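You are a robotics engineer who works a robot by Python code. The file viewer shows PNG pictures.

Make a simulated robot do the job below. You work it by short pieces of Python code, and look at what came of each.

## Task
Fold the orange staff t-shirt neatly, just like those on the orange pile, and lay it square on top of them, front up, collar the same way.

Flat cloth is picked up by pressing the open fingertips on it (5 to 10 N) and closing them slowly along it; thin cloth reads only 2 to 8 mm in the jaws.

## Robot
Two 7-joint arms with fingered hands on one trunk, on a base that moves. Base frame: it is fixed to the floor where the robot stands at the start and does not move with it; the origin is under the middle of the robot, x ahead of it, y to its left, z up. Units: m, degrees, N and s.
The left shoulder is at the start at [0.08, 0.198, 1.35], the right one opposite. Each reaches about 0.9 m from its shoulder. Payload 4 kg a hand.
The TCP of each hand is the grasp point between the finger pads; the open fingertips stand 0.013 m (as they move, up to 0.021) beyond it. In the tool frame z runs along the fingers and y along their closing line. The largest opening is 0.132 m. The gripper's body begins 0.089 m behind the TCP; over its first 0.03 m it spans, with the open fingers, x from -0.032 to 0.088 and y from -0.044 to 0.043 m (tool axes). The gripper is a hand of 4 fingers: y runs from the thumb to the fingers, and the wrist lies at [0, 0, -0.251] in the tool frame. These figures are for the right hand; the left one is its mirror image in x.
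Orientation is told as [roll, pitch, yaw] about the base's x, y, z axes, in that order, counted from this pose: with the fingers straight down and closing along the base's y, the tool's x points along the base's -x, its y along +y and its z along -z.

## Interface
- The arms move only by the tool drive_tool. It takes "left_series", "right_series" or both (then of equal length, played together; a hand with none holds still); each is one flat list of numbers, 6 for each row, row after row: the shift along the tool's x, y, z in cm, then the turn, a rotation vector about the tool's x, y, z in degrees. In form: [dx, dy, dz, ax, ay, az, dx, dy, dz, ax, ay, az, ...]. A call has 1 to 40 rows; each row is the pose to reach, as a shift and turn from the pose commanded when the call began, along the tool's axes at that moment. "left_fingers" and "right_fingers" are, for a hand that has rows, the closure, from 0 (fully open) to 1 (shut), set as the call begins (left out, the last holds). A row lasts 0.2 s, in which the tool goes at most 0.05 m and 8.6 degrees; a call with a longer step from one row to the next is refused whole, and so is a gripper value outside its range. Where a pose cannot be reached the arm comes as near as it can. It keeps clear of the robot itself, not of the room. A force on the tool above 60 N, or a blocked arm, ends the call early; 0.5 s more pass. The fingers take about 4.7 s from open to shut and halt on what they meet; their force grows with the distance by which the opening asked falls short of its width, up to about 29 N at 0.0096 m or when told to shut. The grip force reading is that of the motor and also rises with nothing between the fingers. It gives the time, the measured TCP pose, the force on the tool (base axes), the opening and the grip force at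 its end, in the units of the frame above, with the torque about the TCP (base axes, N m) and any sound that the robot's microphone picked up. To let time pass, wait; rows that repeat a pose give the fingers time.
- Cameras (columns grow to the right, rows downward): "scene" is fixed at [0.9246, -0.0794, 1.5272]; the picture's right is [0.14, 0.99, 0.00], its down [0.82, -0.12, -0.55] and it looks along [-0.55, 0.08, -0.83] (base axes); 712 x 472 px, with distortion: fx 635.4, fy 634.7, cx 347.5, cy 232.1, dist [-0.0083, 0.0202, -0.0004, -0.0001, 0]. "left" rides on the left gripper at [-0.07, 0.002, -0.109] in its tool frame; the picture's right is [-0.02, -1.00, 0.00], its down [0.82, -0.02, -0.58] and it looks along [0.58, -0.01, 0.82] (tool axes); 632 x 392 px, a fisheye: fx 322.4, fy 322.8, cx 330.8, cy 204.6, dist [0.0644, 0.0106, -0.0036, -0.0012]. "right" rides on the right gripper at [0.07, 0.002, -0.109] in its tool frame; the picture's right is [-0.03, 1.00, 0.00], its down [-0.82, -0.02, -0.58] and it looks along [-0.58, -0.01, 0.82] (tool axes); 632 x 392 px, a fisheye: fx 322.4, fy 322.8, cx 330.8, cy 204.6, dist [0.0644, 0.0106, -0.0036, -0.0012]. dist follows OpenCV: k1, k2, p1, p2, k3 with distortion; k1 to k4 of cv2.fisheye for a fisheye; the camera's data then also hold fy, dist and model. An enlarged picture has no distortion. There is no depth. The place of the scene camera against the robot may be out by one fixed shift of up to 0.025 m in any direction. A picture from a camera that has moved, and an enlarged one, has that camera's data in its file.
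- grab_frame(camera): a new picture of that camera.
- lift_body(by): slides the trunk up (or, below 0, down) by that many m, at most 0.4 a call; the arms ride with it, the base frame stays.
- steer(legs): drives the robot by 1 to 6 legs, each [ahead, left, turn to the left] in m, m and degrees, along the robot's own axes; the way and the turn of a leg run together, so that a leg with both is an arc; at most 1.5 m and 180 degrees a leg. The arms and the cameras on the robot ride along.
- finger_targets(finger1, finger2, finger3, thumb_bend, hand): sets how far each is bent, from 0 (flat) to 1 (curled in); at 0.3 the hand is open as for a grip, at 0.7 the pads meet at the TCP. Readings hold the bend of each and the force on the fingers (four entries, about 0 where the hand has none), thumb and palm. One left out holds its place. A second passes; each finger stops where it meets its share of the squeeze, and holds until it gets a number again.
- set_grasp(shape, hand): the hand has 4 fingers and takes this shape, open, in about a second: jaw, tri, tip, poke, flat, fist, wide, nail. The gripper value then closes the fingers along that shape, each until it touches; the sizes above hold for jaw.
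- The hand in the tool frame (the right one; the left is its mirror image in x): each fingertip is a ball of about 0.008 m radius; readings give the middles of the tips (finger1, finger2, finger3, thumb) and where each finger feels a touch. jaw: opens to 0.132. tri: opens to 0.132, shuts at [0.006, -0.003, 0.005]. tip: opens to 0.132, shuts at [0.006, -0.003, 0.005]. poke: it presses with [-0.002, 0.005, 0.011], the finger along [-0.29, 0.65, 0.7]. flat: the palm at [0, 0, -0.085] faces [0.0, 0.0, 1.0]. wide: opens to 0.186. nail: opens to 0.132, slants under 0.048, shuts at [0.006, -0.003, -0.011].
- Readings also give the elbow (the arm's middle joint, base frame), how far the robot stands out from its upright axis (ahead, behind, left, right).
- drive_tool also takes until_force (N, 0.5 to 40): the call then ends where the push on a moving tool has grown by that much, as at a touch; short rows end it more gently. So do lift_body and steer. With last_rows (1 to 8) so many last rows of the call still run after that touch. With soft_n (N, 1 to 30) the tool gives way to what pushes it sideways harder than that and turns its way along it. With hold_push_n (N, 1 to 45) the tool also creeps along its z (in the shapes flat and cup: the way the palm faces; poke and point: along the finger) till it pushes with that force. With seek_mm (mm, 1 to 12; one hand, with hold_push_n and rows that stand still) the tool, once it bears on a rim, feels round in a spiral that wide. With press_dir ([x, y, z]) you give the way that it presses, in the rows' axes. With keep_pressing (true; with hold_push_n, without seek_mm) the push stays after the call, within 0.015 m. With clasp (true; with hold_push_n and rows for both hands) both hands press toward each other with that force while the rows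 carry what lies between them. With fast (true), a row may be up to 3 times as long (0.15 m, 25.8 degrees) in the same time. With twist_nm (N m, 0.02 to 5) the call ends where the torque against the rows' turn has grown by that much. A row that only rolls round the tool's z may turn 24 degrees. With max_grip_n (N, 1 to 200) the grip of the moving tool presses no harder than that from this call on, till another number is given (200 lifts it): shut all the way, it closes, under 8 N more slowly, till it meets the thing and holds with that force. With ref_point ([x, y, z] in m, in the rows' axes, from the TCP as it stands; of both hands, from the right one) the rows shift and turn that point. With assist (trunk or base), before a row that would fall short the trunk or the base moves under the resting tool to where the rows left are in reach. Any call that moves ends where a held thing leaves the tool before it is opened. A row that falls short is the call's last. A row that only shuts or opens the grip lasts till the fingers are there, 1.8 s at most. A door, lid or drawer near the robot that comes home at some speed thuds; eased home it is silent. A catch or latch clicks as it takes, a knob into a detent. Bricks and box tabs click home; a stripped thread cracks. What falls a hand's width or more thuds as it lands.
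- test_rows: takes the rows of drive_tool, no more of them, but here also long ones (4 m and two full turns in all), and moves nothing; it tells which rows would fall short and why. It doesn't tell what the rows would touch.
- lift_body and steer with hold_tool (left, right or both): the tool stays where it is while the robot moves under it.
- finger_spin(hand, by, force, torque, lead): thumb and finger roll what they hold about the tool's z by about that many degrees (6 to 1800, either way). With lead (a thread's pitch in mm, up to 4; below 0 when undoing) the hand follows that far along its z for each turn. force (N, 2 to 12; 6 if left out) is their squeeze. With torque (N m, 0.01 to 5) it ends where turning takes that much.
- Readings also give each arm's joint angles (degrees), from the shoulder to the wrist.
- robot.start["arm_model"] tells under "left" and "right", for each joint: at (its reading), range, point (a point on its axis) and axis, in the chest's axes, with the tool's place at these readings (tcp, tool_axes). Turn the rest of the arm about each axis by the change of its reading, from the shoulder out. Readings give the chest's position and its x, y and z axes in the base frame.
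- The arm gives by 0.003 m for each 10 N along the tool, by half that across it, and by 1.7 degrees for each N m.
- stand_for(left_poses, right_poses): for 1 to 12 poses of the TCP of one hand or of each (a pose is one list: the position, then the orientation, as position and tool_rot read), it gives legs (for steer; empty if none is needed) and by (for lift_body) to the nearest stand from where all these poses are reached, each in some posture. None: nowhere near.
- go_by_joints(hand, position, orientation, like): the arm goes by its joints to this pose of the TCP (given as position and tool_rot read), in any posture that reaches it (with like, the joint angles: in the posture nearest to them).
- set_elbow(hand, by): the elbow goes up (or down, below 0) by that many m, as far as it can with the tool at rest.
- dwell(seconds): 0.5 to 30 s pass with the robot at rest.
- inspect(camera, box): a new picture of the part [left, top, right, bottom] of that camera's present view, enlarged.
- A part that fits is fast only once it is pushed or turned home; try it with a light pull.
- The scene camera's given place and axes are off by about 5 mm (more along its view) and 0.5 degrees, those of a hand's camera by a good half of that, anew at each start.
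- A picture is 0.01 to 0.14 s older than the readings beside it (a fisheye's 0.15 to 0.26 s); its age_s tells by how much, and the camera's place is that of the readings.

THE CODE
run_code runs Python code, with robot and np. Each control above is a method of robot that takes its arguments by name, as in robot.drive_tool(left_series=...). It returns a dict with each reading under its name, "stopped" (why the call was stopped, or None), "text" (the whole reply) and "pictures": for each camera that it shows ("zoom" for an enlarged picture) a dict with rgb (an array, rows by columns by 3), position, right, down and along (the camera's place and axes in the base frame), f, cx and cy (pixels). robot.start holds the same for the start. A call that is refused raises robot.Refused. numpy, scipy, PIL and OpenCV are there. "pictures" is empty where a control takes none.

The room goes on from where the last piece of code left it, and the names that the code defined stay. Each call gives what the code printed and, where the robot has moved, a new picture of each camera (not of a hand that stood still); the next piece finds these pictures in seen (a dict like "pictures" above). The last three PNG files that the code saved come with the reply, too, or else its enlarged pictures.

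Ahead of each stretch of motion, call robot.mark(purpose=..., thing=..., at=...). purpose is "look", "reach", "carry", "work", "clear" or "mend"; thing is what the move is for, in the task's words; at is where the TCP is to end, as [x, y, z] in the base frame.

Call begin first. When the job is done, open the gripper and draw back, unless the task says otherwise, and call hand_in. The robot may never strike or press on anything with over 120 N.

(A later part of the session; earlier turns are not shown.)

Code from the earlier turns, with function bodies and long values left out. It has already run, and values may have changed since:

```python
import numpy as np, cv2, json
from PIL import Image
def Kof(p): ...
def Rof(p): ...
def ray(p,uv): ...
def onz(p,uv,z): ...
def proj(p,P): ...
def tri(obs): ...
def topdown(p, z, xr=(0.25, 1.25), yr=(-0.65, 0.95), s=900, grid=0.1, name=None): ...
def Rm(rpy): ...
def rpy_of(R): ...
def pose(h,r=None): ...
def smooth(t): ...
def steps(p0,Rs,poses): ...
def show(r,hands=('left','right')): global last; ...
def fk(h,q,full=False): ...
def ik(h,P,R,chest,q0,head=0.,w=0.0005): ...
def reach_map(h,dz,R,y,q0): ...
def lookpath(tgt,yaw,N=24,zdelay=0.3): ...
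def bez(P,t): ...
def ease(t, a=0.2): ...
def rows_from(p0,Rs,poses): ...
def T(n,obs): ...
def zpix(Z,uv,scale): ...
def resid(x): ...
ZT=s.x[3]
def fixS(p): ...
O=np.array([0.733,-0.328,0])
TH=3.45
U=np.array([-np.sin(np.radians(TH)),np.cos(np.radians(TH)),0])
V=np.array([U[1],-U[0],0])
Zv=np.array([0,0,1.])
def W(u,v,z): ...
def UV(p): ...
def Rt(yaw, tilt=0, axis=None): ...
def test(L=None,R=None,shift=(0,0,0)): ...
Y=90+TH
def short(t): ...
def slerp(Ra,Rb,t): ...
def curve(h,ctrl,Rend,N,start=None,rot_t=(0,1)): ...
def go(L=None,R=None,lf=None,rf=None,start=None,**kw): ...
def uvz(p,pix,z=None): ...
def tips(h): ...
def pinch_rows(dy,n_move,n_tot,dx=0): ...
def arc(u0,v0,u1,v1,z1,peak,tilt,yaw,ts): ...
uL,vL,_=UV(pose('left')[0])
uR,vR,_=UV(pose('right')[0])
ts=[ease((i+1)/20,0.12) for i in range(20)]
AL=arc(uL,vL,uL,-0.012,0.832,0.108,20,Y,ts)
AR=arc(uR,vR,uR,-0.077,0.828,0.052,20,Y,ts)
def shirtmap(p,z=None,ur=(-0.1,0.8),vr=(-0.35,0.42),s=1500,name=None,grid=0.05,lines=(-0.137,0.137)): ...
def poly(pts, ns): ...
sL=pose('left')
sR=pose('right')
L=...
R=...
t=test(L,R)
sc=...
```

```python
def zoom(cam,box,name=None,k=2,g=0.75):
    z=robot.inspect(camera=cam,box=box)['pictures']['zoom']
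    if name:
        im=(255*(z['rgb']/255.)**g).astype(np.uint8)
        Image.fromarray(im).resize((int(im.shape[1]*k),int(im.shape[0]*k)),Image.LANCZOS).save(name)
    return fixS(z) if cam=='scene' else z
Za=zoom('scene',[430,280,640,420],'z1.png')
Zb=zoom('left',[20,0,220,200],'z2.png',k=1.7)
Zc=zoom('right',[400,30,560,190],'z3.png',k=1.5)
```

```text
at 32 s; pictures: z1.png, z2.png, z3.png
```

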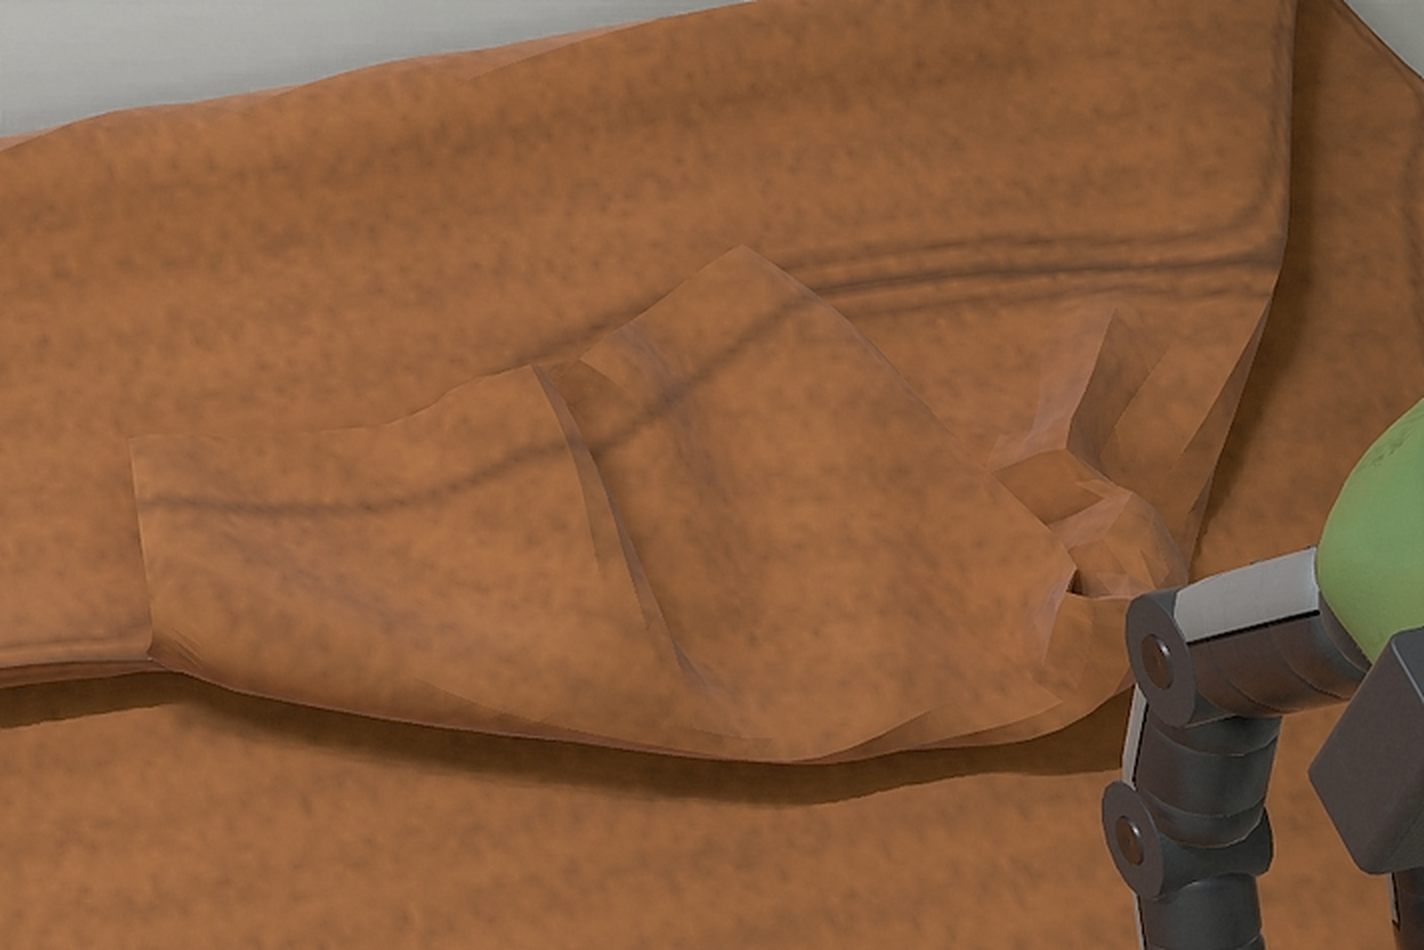

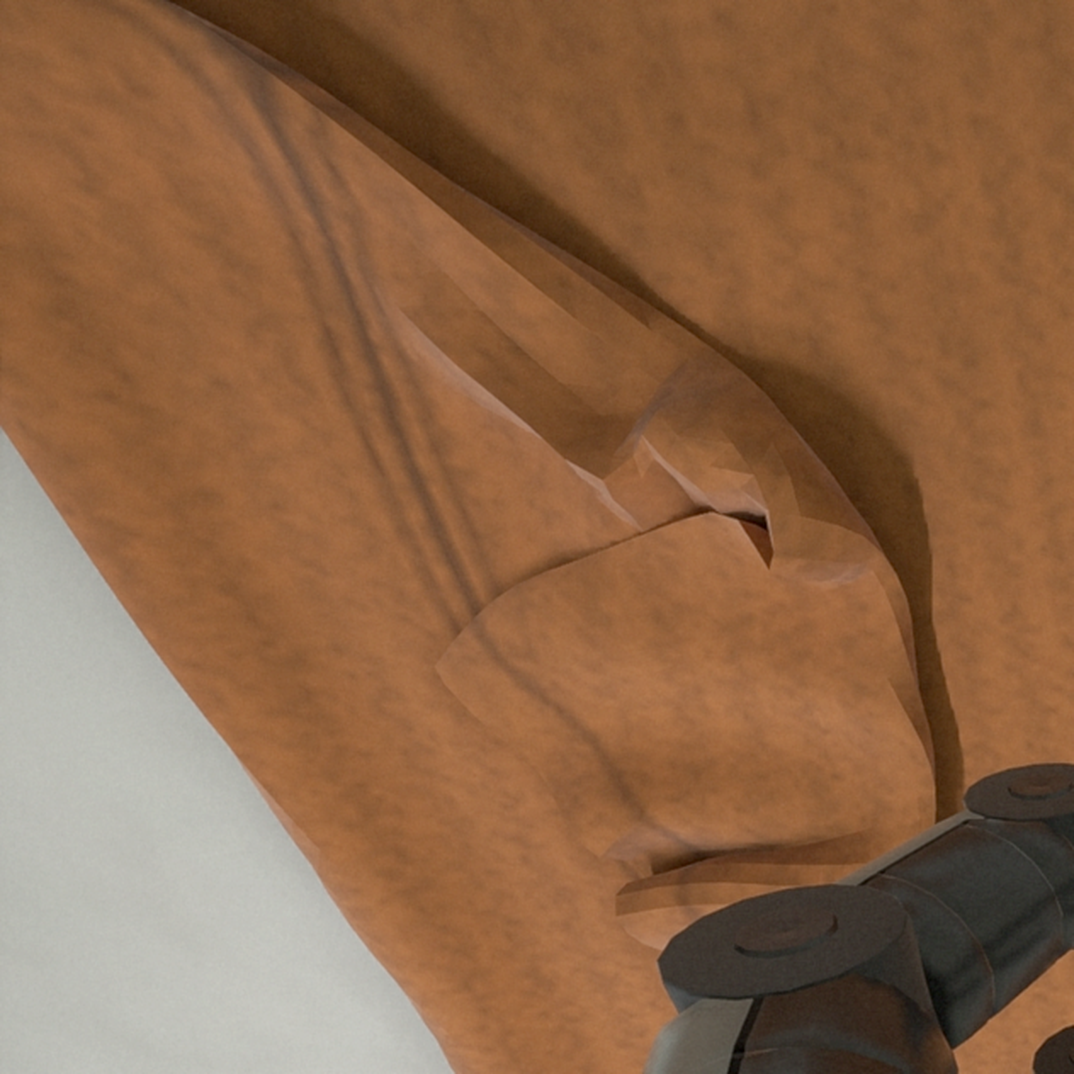

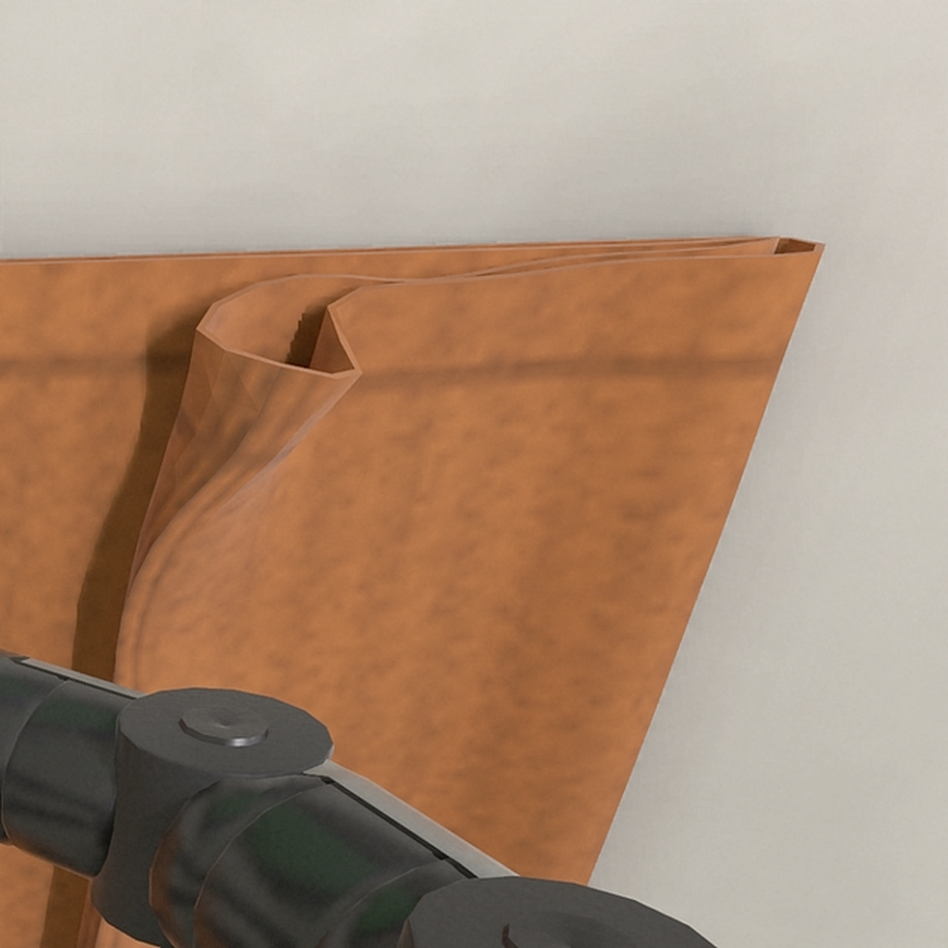

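```python
def TU(n,obs):
    X,res=tri(obs); print(n,np.round(UV(X),4),np.round(res,4)); return X
def ab(n,a,b): return TU(n,[(Za,np.array(a)/2),(Zb,np.array(b)/1.7)])
ab('tip',(742,246),(436,668)); ab('crumple notch',(1072,590),(771,567)); ab('ridge end',(535,366),(617,900))
ab('small ridge end',(1115,310),(398,315)); ab('cuff stitch at top edge',(812,296),(478,612)); ab('shoulder pt',(1278,270),(262,66))
ab('valley end',(583,358),(603,855))
sc=fixS(seen['scene'])
TU('hem fold corner',[(sc,(81,365.5)),(Zc,np.array((822,245))/1.5)])
```

```text
tip [ 0.5403 -0.0932  0.8089] [0.0012 0.0012]
crumple notch [ 0.5636 -0.014   0.8261] [0.0027 0.0027]
ridge end [ 0.491  -0.0721  0.8232] [0.0018 0.0018]
small ridge end [ 0.6015 -0.0693  0.8068] [0.001 0.001]
cuff stitch at top edge [ 0.5507 -0.083   0.8046] [0.0014 0.0014]
shoulder pt [ 0.6332 -0.0711  0.8071] [0.0007 0.0007]
valley end [ 0.5008 -0.0731  0.8194] [0.002 0.002]
hem fold corner [-2.000e-04 -1.393e-01  8.077e-01] [0.0006 0.0006]
at 32 s; pictures: none, as the robot has not moved
```

```python
PAIR=np.array([0.018,0,0.005])
def pairpose(u,v,z,yaw,tilt,pair=PAIR):
    Rr_=Rt(yaw,tilt); return (W(u,v,z)-Rr_@pair,Rr_)
Y2=180+TH
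g=pairpose(0.499,-0.064,0.845,Y2,18)
L=curve('left',[g[0]+[0.02,0,0.06],g[0]],g[1],13)
print(steps(*pose('left'),L)); t=test(L+[pairpose(0.499,-0.064,0.819,Y2,18),pairpose(0.499,0,0.88,Y2,10),pairpose(0.499,0.08,0.825,Y2,0)]); print(t)
if 'every' in t:
    robot.mark(purpose='mend',thing='doubled-back near sleeve of the orange t-shirt',at=g[0].round(3).tolist())
    r=go(L)
    Zd=zoom('left',[230,40,430,240],'z1.png',k=1.7)
```

```text
(np.float64(0.026343889501697127), np.float64(8.083680468709069))
every row is in reach
t 34.7 stopped None
left [0.6237, 0.1659, 0.855] [0.1, -18.1, -176.8] F [-1.0, -0.8, 1.8] gap 0.0343 grip 0.0 ff [0.0, 0.0, 0.0, 0.1, 0.0, 0.1] q [0.9, 13.0, 28.8, 55.8, 114.9, 154.9, 26.5]
right [0.7608, -0.2896, 0.9297] [0.1, -0.2, 93.5] F [2.7, 1.8, -1.2] gap 0.0296 grip 0.0 ff [0.0, 0.0, 0.0, 0.0, 0.0, 0.0] q [6.2, 25.0, 40.7, 33.8, 137.1, 123.7, -52.7]
base [0.1323, -0.0357, 0.2] chest [0.1391, -0.0351, 1.3565]
["left joints allow a turn about the tool's z of: [220.0, -150.0]"]
at 35 s; pictures: scene, left, z1.png
```

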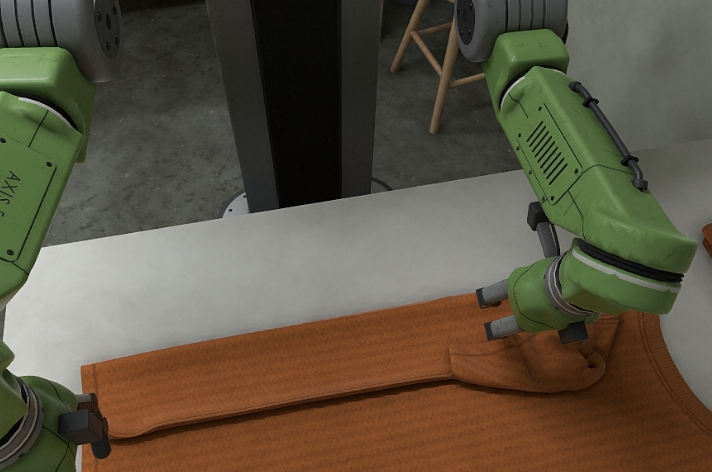

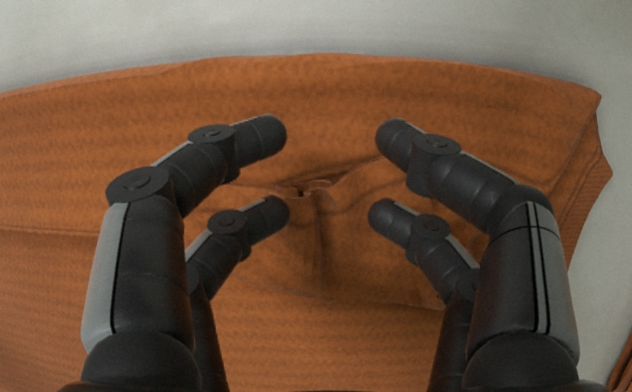

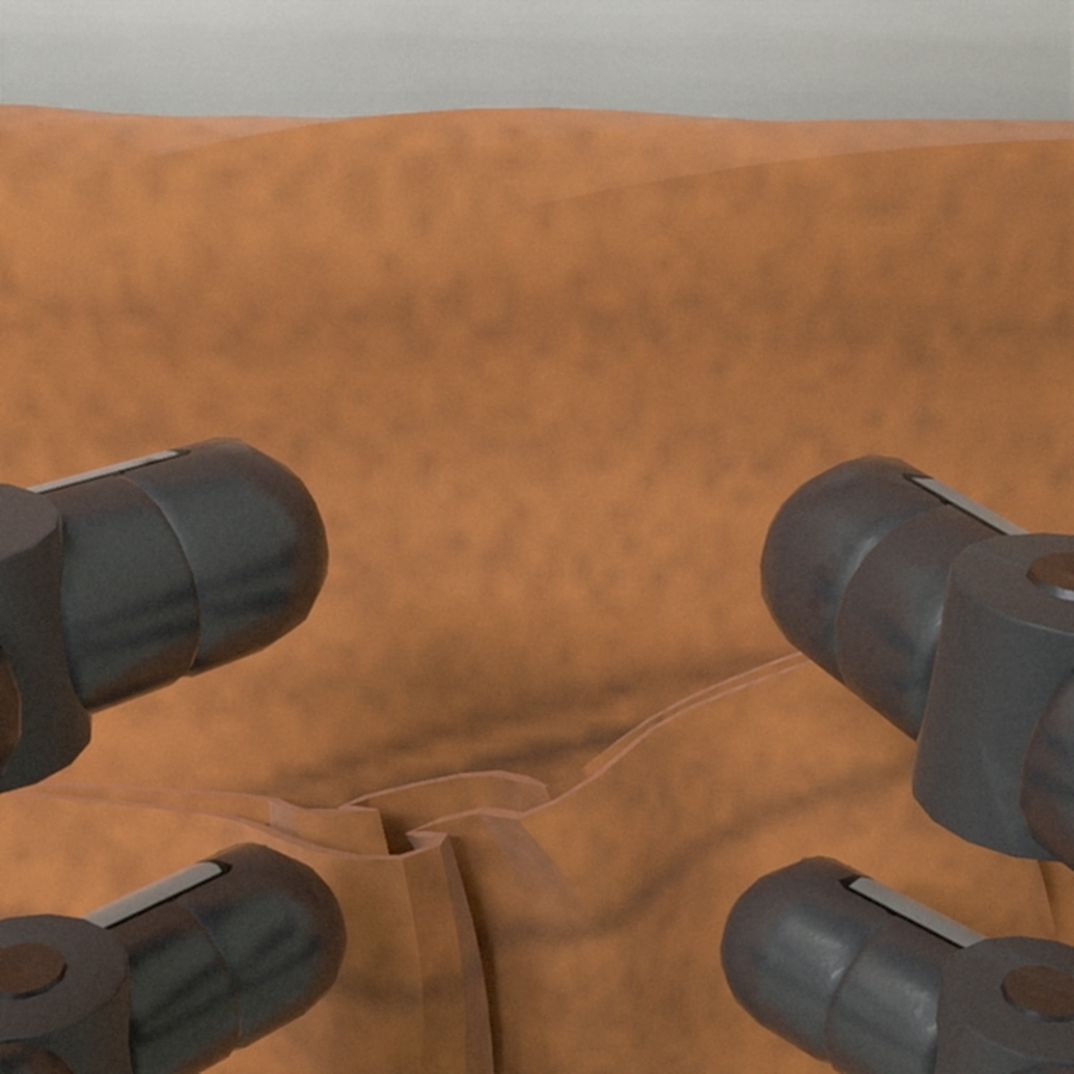

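```python
X=TU('ridge end',[(Za,np.array((535,366))/2),(Zb,np.array((617,900))/1.7),(Zd,np.array((445,836))/1.7)])
print(uvz(Zd,np.array([(445,836),(410,855),(240,820),(550,800),(800,655),(490,1050)])/1.7,0.816))
print(np.round([UV(t) for t in tips('left')],4).tolist())
```

```text
ridge end [ 0.4909 -0.0709  0.8248] [0.0022 0.0016 0.0008]
[[0.4903, -0.0677], [0.4865, -0.0655], [0.4682, -0.0691], [0.5015, -0.072], [0.5273, -0.0881], [0.4954, -0.0428]]
[[0.4769, -0.0982, 0.8557], [0.4747, -0.0641, 0.8447], [0.5242, -0.0634, 0.8447], [0.5241, -0.0973, 0.8562]]
at 35 s; pictures: none, as the robot has not moved
```

```python
g=pairpose(0.497,-0.062,0.8188,Y2,18)
r=go(curve('left',[g[0]],g[1],3))
r=go([g]*8,lf=1,start={'left':g})
L=[pairpose(0.497-0.010*t,-0.062+0.06*t,0.8188+0.056*np.sin(t*np.pi/2),Y2,18-8*t) for t in [ease((i+1)/7,0.15) for i in range(7)]]
r=go(L,start={'left':g}); gl=L[-1]
Ze=zoom('scene',[430,280,640,420],'z1.png')
```

```text
t 35.6 stopped None
left [0.6258, 0.1634, 0.8296] [-0.3, -17.8, -176.2] F [-1.7, -1.1, -0.4] gap 0.0343 grip 0.0 ff [0.0, 0.0, 0.0, 0.0, 0.0, 0.0] q [0.5, 16.7, 20.2, 57.6, 121.8, 146.5, 34.4]
right [0.7607, -0.2897, 0.9299] [0.1, -0.2, 93.5] F [2.7, 1.8, -1.3] gap 0.0296 grip 0.1 ff [0.1, 0.1, 0.0, 0.0, 0.1, 0.1] q [6.2, 25.0, 40.7, 33.9, 137.1, 123.7, -52.7]
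base [0.1323, -0.0357, 0.2] chest [0.1389, -0.0352, 1.3565]
["left joints allow a turn about the tool's z of: [220.0, -140.0]"]
t 38.8 stopped None
left [0.6257, 0.1635, 0.8298] [-0.3, -17.7, -176.2] F [-1.8, -1.3, 0.1] gap 0.0 grip 28.8 ff [0.1, 0.0, 0.1, 0.0, 0.0, 0.0] q [0.5, 16.6, 20.3, 57.6, 121.8, 146.5, 34.4]
right [0.7606, -0.2897, 0.9298] [0.1, -0.2, 93.5] F [2.7, 1.7, -1.1] gap 0.0296 grip 0.1 ff [0.1, 0.0, 0.1, 0.1, 0.1, 0.0] q [6.2, 25.0, 40.7, 33.8, 137.1, 123.7, -52.7]
base [0.1323, -0.0357, 0.2] chest [0.1388, -0.0353, 1.3565]
["left joints allow a turn about the tool's z of: [220.0, -140.0]"]
t 40.7 stopped None
left [0.6847, 0.1562, 0.8833] [-0.2, -10.0, -176.4] F [-1.3, -0.9, 2.2] gap 0.0 grip 29.1 ff [0.0, 0.0, 0.1, 0.0, 0.0, 0.0] q [-0.6, 21.7, 22.0, 58.5, 121.9, 146.2, 35.5]
right [0.7609, -0.2898, 0.9296] [0.1, -0.2, 93.5] F [2.7, 1.7, -1.2] gap 0.0296 grip 0.0 ff [0.1, 0.0, 0.1, 0.0, 0.0, 0.1] q [6.2, 24.9, 40.8, 33.9, 137.1, 123.7, -52.7]
base [0.1323, -0.0357, 0.2] chest [0.1393, -0.0353, 1.3565]
["left joints allow a turn about the tool's z of: [220.0, -140.0]"]
at 41 s; pictures: scene, left, z1.png
```

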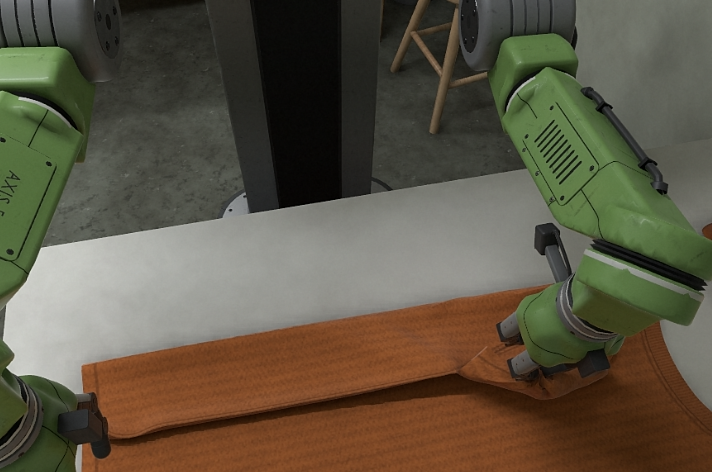

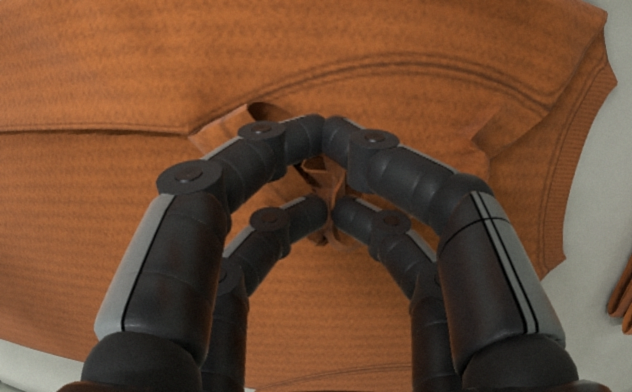

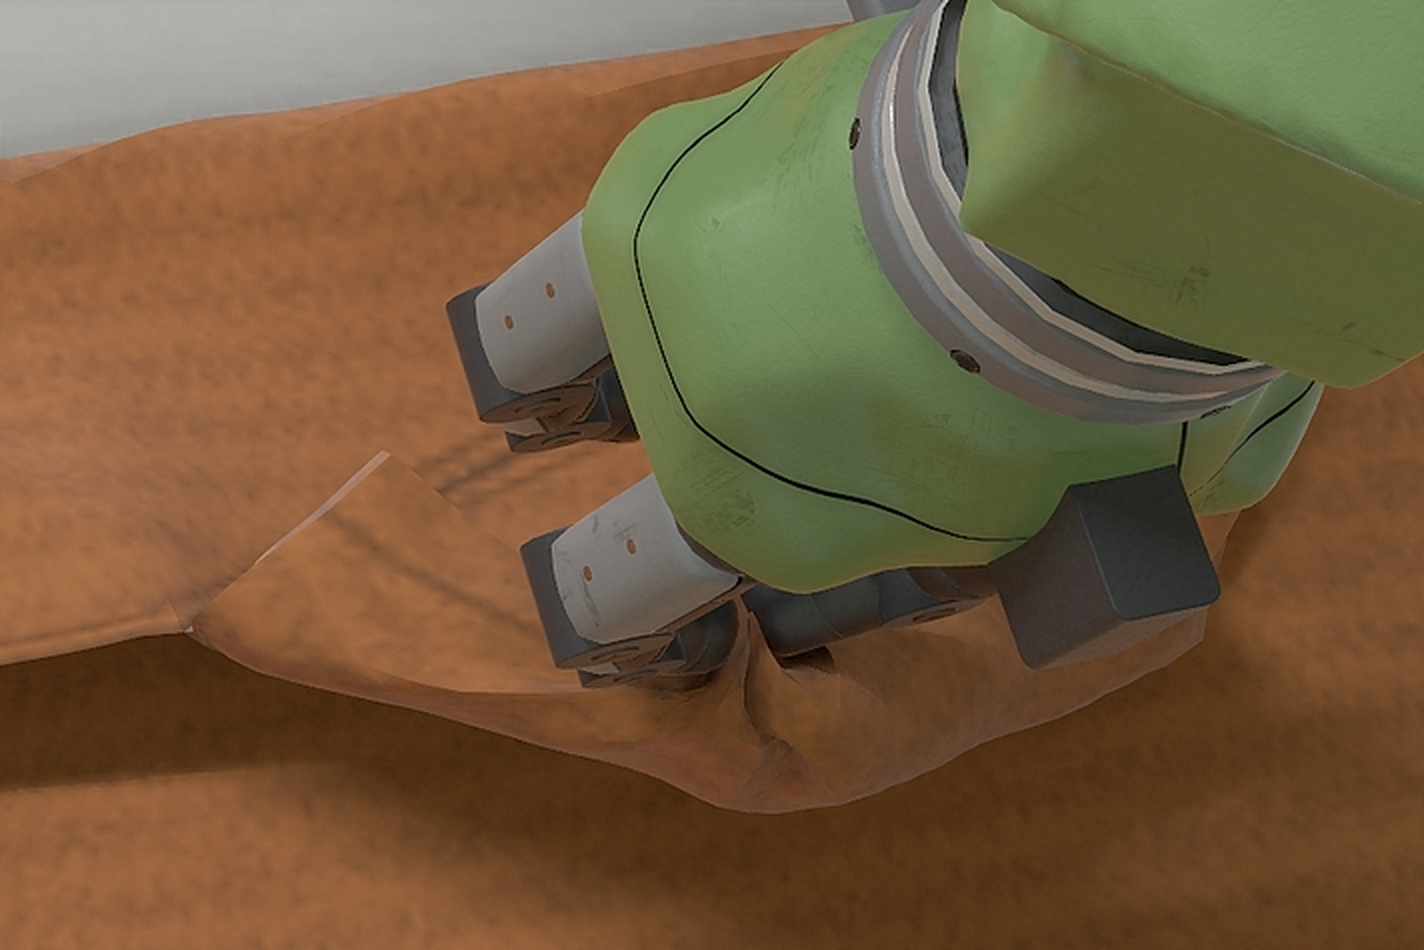

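```python
L=[pairpose(0.487-0.007*t,-0.002+0.060*t,0.8748-0.03*t*t,Y2,10-5*t) for t in [ease((i+1)/6,0.15) for i in range(6)]]
print(test(L))
r=go(L,start={'left':gl}); gl=L[-1]
Ze=zoom('scene',[430,300,680,467],'z1.png'); Zf=zoom('left',[200,40,480,320],'z2.png',k=1.7)
```

```text
every row is in reach
t 44.8 stopped None
left [0.7448, 0.1533, 0.8516] [-0.1, -5.1, -176.4] F [-0.1, 0.0, 2.5] gap 0.0 grip 28.8 ff [0.1, 0.1, 0.0, 0.0, 0.1, 0.1] q [-0.9, 36.9, 6.3, 49.7, 138.9, 120.9, 53.0]
right [0.7608, -0.2897, 0.9297] [0.1, -0.2, 93.5] F [2.8, 1.6, -1.1] gap 0.0296 grip 0.1 ff [0.0, 0.1, 0.0, 0.0, 0.1, 0.0] q [6.2, 24.8, 40.9, 33.9, 137.1, 123.8, -52.7]
base [0.1323, -0.0357, 0.2] chest [0.1395, -0.0353, 1.3565]
["left joints allow a turn about the tool's z of: [230.0, -120.0]"]
at 46 s; pictures: scene, left, z1.png, z2.png
```

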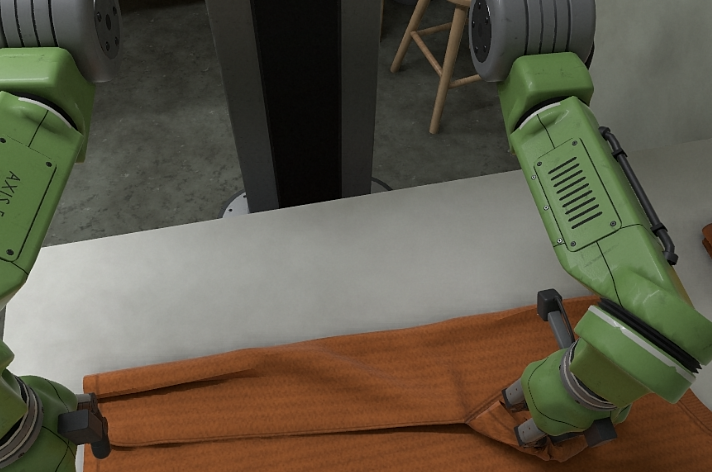

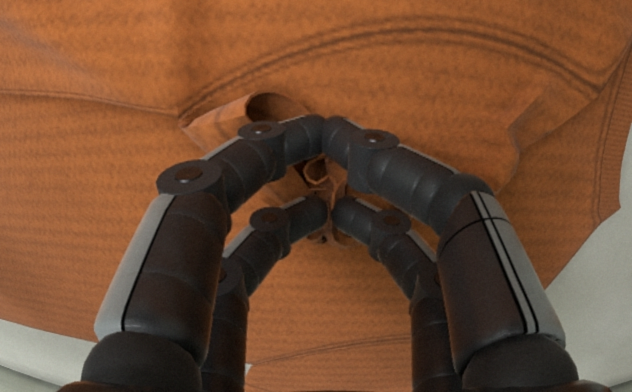

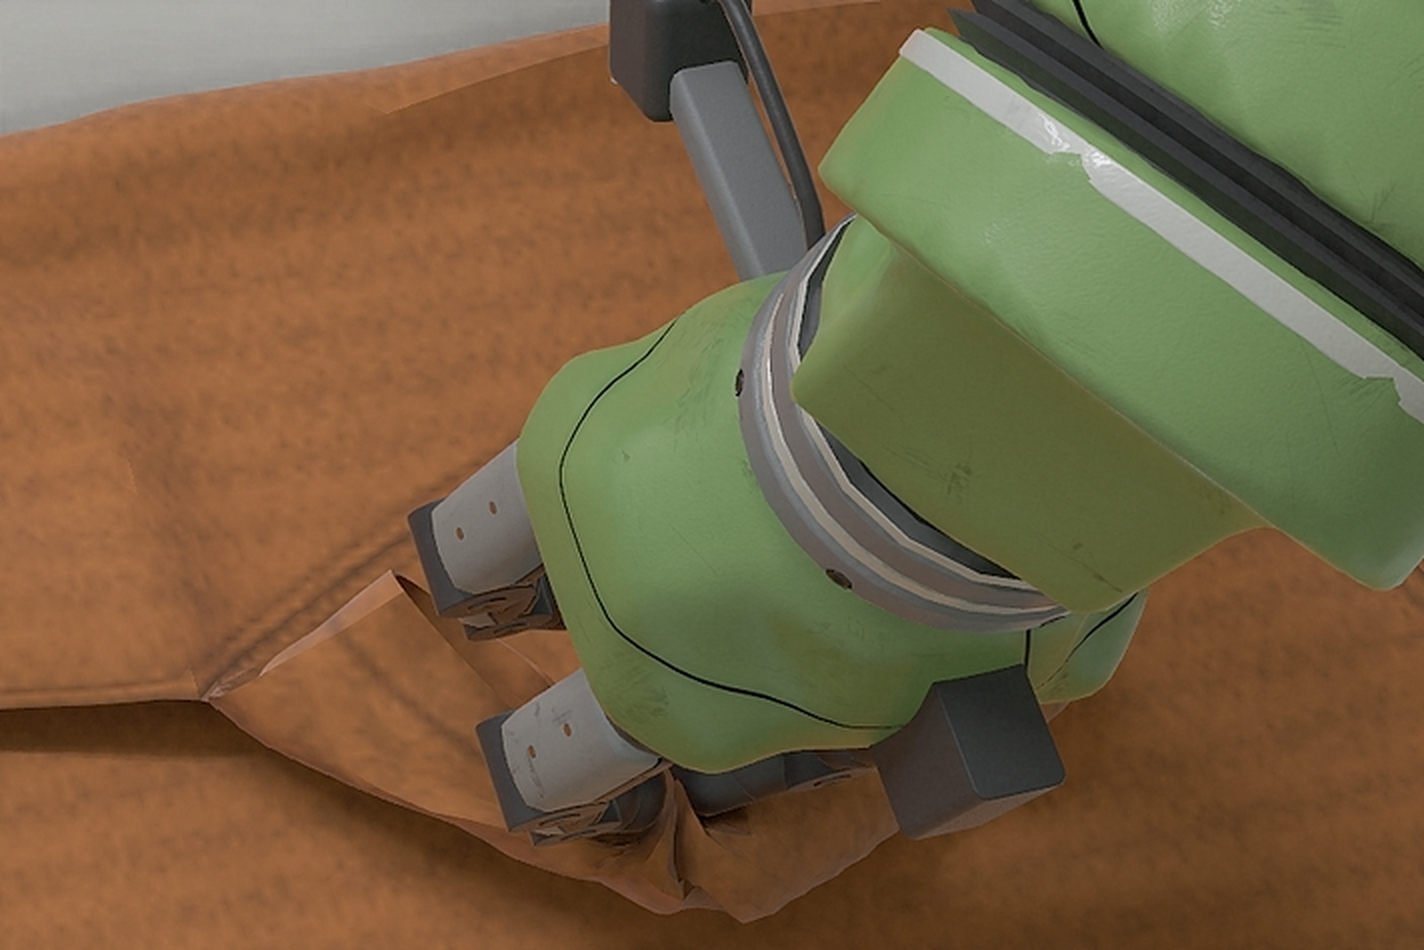

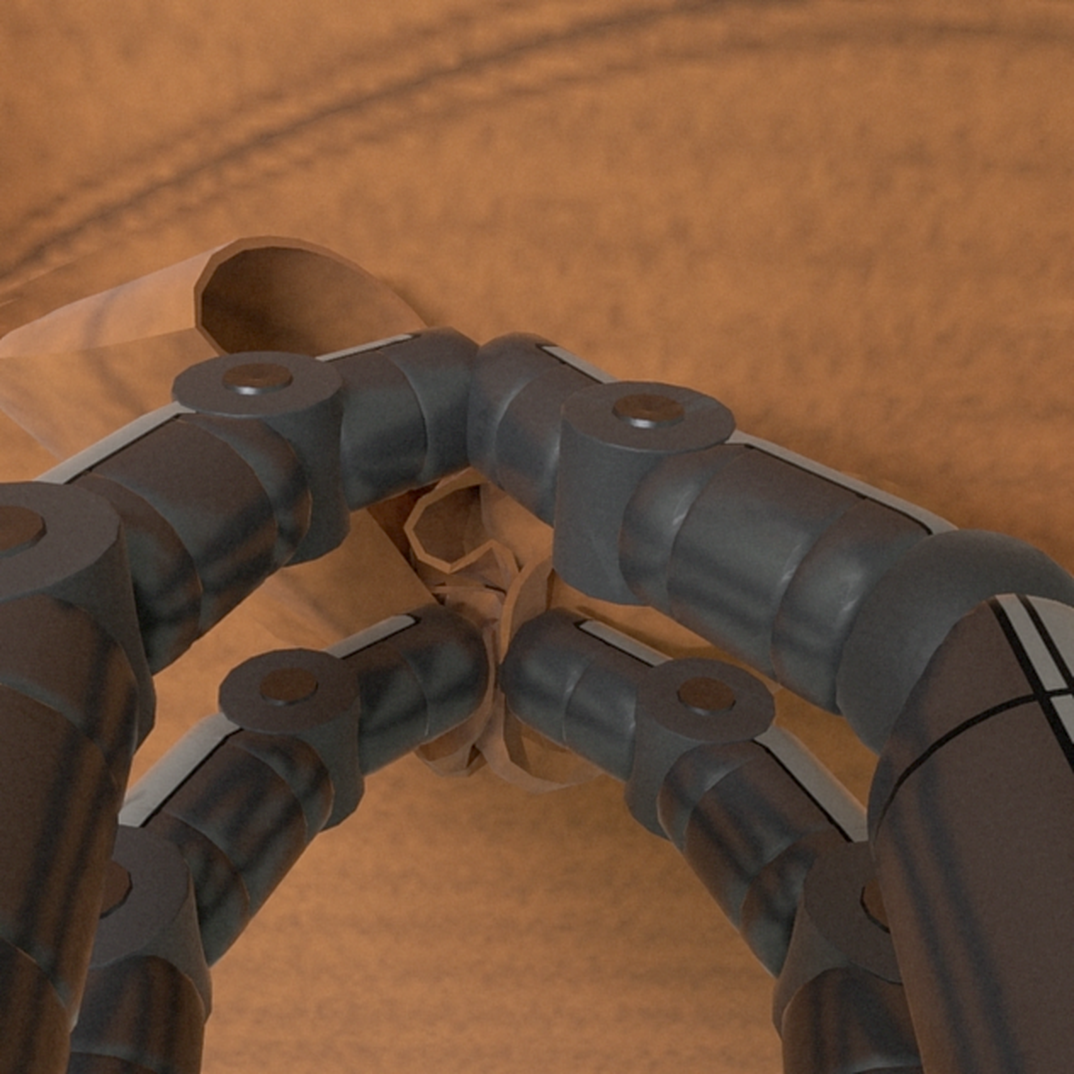

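```python
sc=fixS(robot.grab_frame(camera='scene')['pictures']['scene'])
shirtmap(sc,vr=(-0.25,0.12),name='t1.png')
shirtmap(robot.grab_frame(camera='right')['pictures']['right'],vr=(-0.25,0.42),name='t2.png')
shirtmap(robot.grab_frame(camera='left')['pictures']['left'],vr=(-0.25,0.42),name='t3.png');
```

```text
at 49 s; pictures: t1.png, t2.png, t3.png
```

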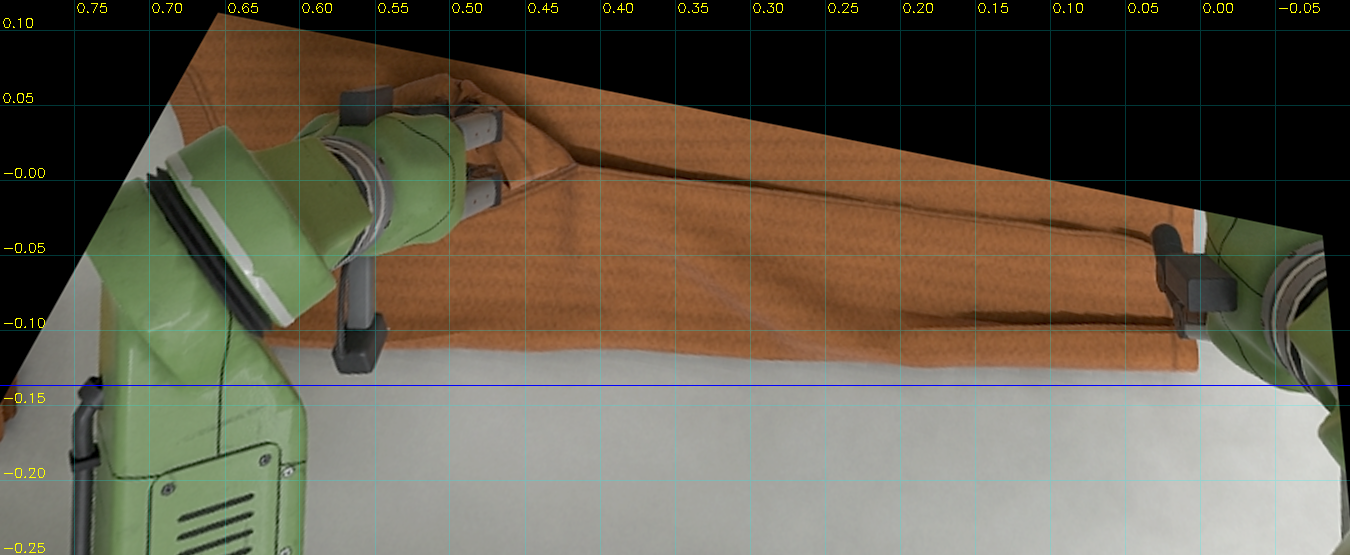

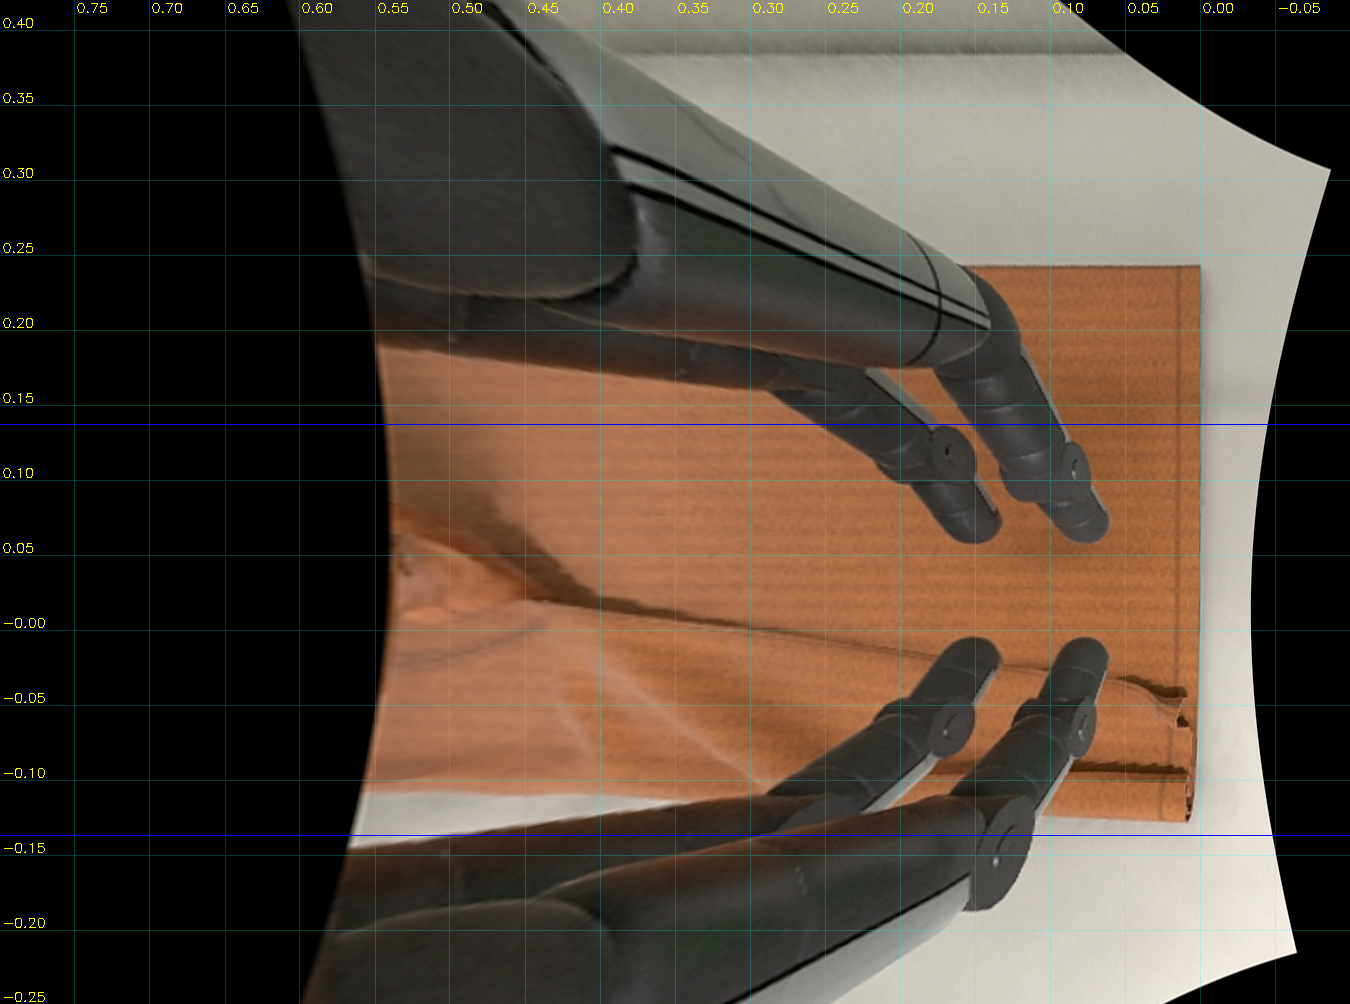

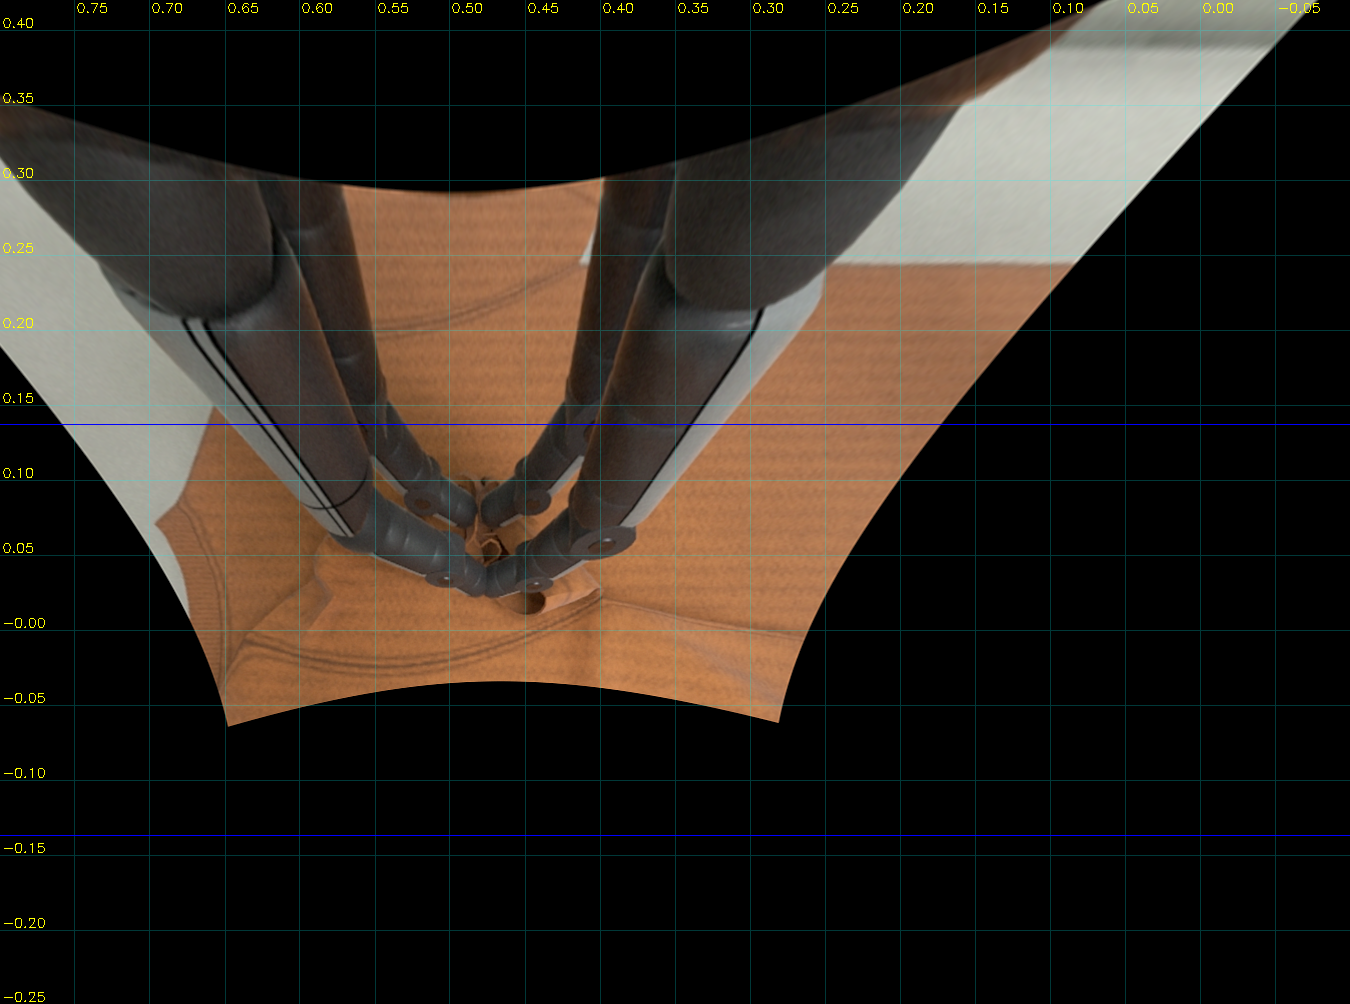

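```python
Zg=zoom('right',[380,30,560,210],'z1.png',k=1.7)
Zh=zoom('scene',[60,360,225,470],'z2.png')
print(uvz(Zg,np.array([(300,300)])/1.7))
```

```text
[[0.0041, -0.0477]]
at 52 s; pictures: z1.png, z2.png
```

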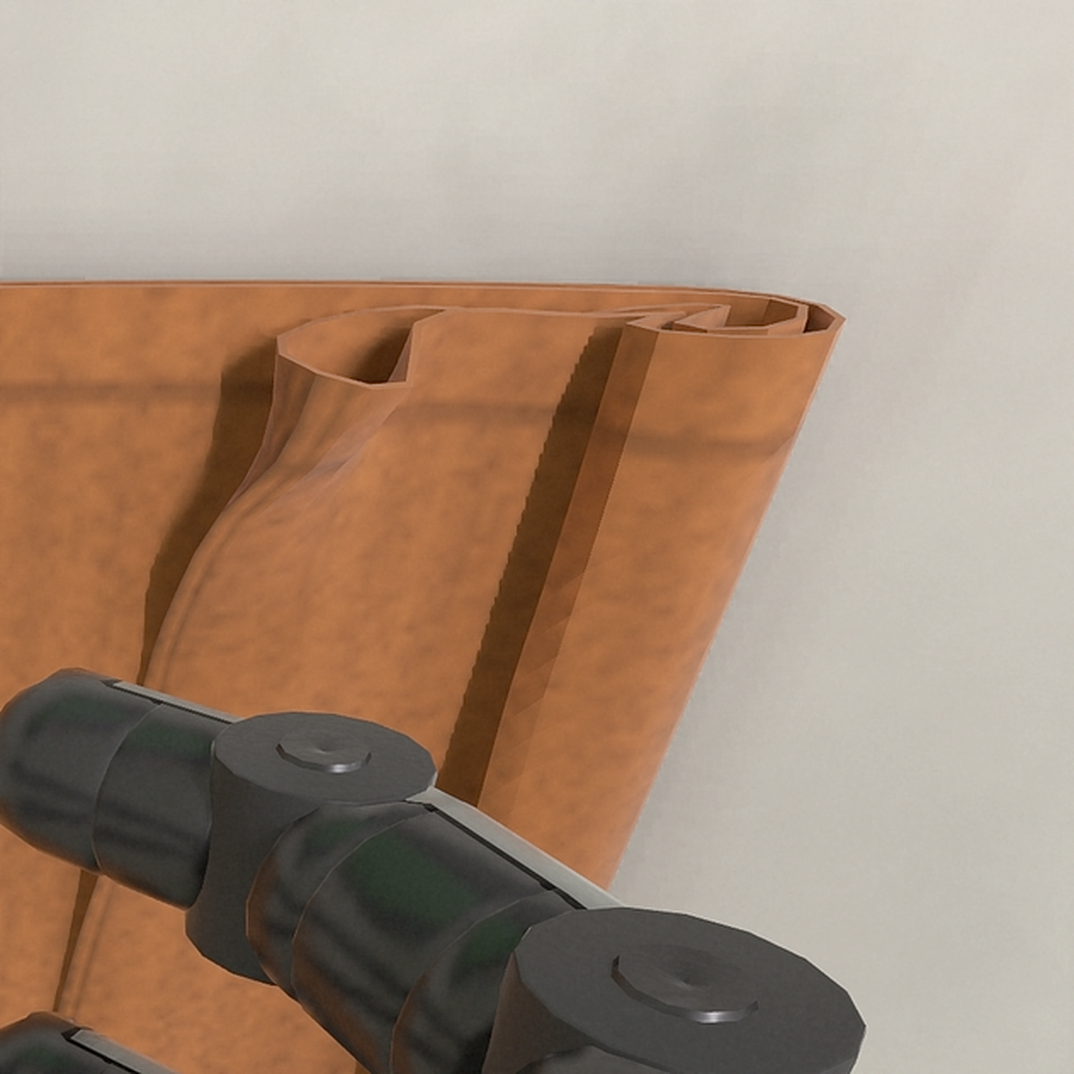

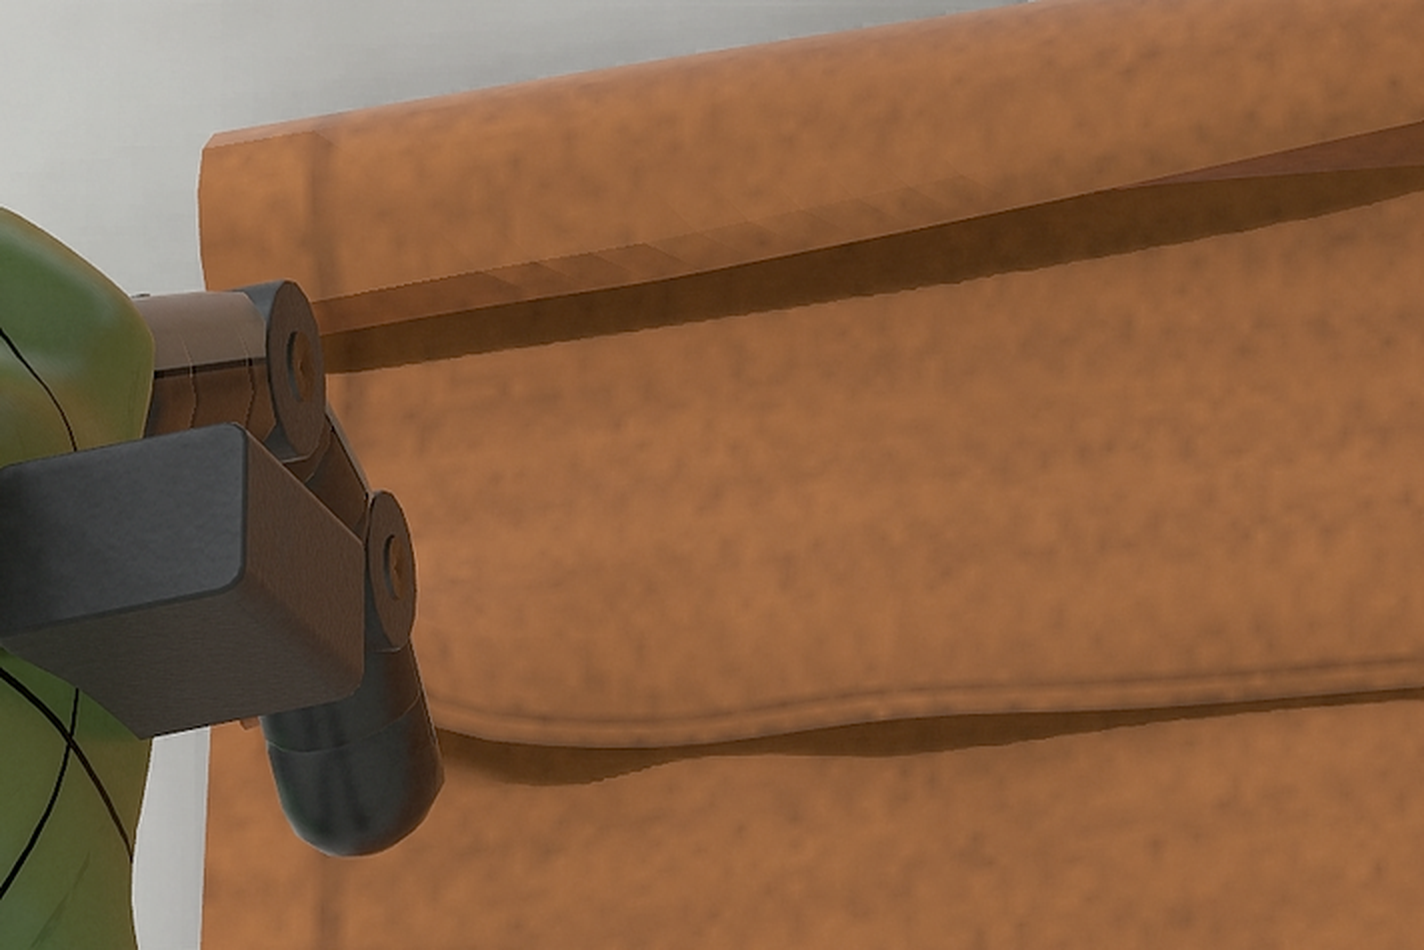

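```python
gR=(W(0.036,-0.046,0.8198),Rt(Y))
R=curve('right',[gR[0]+[0.01,0,0.07],gR[0]],gR[1],7)
robot.mark(purpose='mend',thing='hem corner of the near flap of the orange t-shirt',at=gR[0].round(3).tolist())
r=go(None,R)
r=go(None,[gR]*2,rf=1,start={'right':gR})
Zg=zoom('right',[250,50,450,250],'z1.png',k=1.7)
```

```text
t 53.9 stopped None
left [0.7447, 0.1534, 0.8518] [-0.1, -5.0, -176.5] F [0.1, -0.2, 1.8] gap 0.0 grip 29.2 ff [0.1, 0.0, 0.1, 0.1, 0.0, 0.1] q [-0.9, 36.9, 6.3, 49.7, 138.9, 120.9, 53.0]
right [0.6841, -0.295, 0.8202] [0.2, -0.2, 93.5] F [0.5, 0.8, 0.4] gap 0.0296 grip 0.1 ff [0.0, 0.0, 0.0, 0.1, 0.0, 0.0] q [7.8, 6.4, 39.5, 46.1, 143.5, 112.4, -48.0]
base [0.1323, -0.0357, 0.2] chest [0.139, -0.0352, 1.3565]
["right joints allow a turn about the tool's z of: [220.0, -130.0]"]
t 56.1 stopped None
left [0.7445, 0.1535, 0.852] [0.0, -5.0, -176.5] F [0.1, -0.2, 1.8] gap 0.0 grip 29.1 ff [0.0, 0.0, 0.0, 0.0, 0.0, 0.0] q [-0.9, 37.0, 6.3, 49.7, 139.0, 120.8, 53.0]
right [0.6841, -0.295, 0.8205] [0.2, -0.2, 93.5] F [0.0, 0.9, 1.1] gap 0.0 grip 29.0 ff [0.0, 0.0, 0.0, 0.0, 0.1, 0.0] q [7.8, 6.5, 39.5, 46.0, 143.4, 112.4, -48.0]
base [0.1323, -0.0357, 0.2] chest [0.1386, -0.0352, 1.3565]
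["right joints allow a turn about the tool's z of: [220.0, -130.0]"]
at 56 s; pictures: scene, right, z1.png
```

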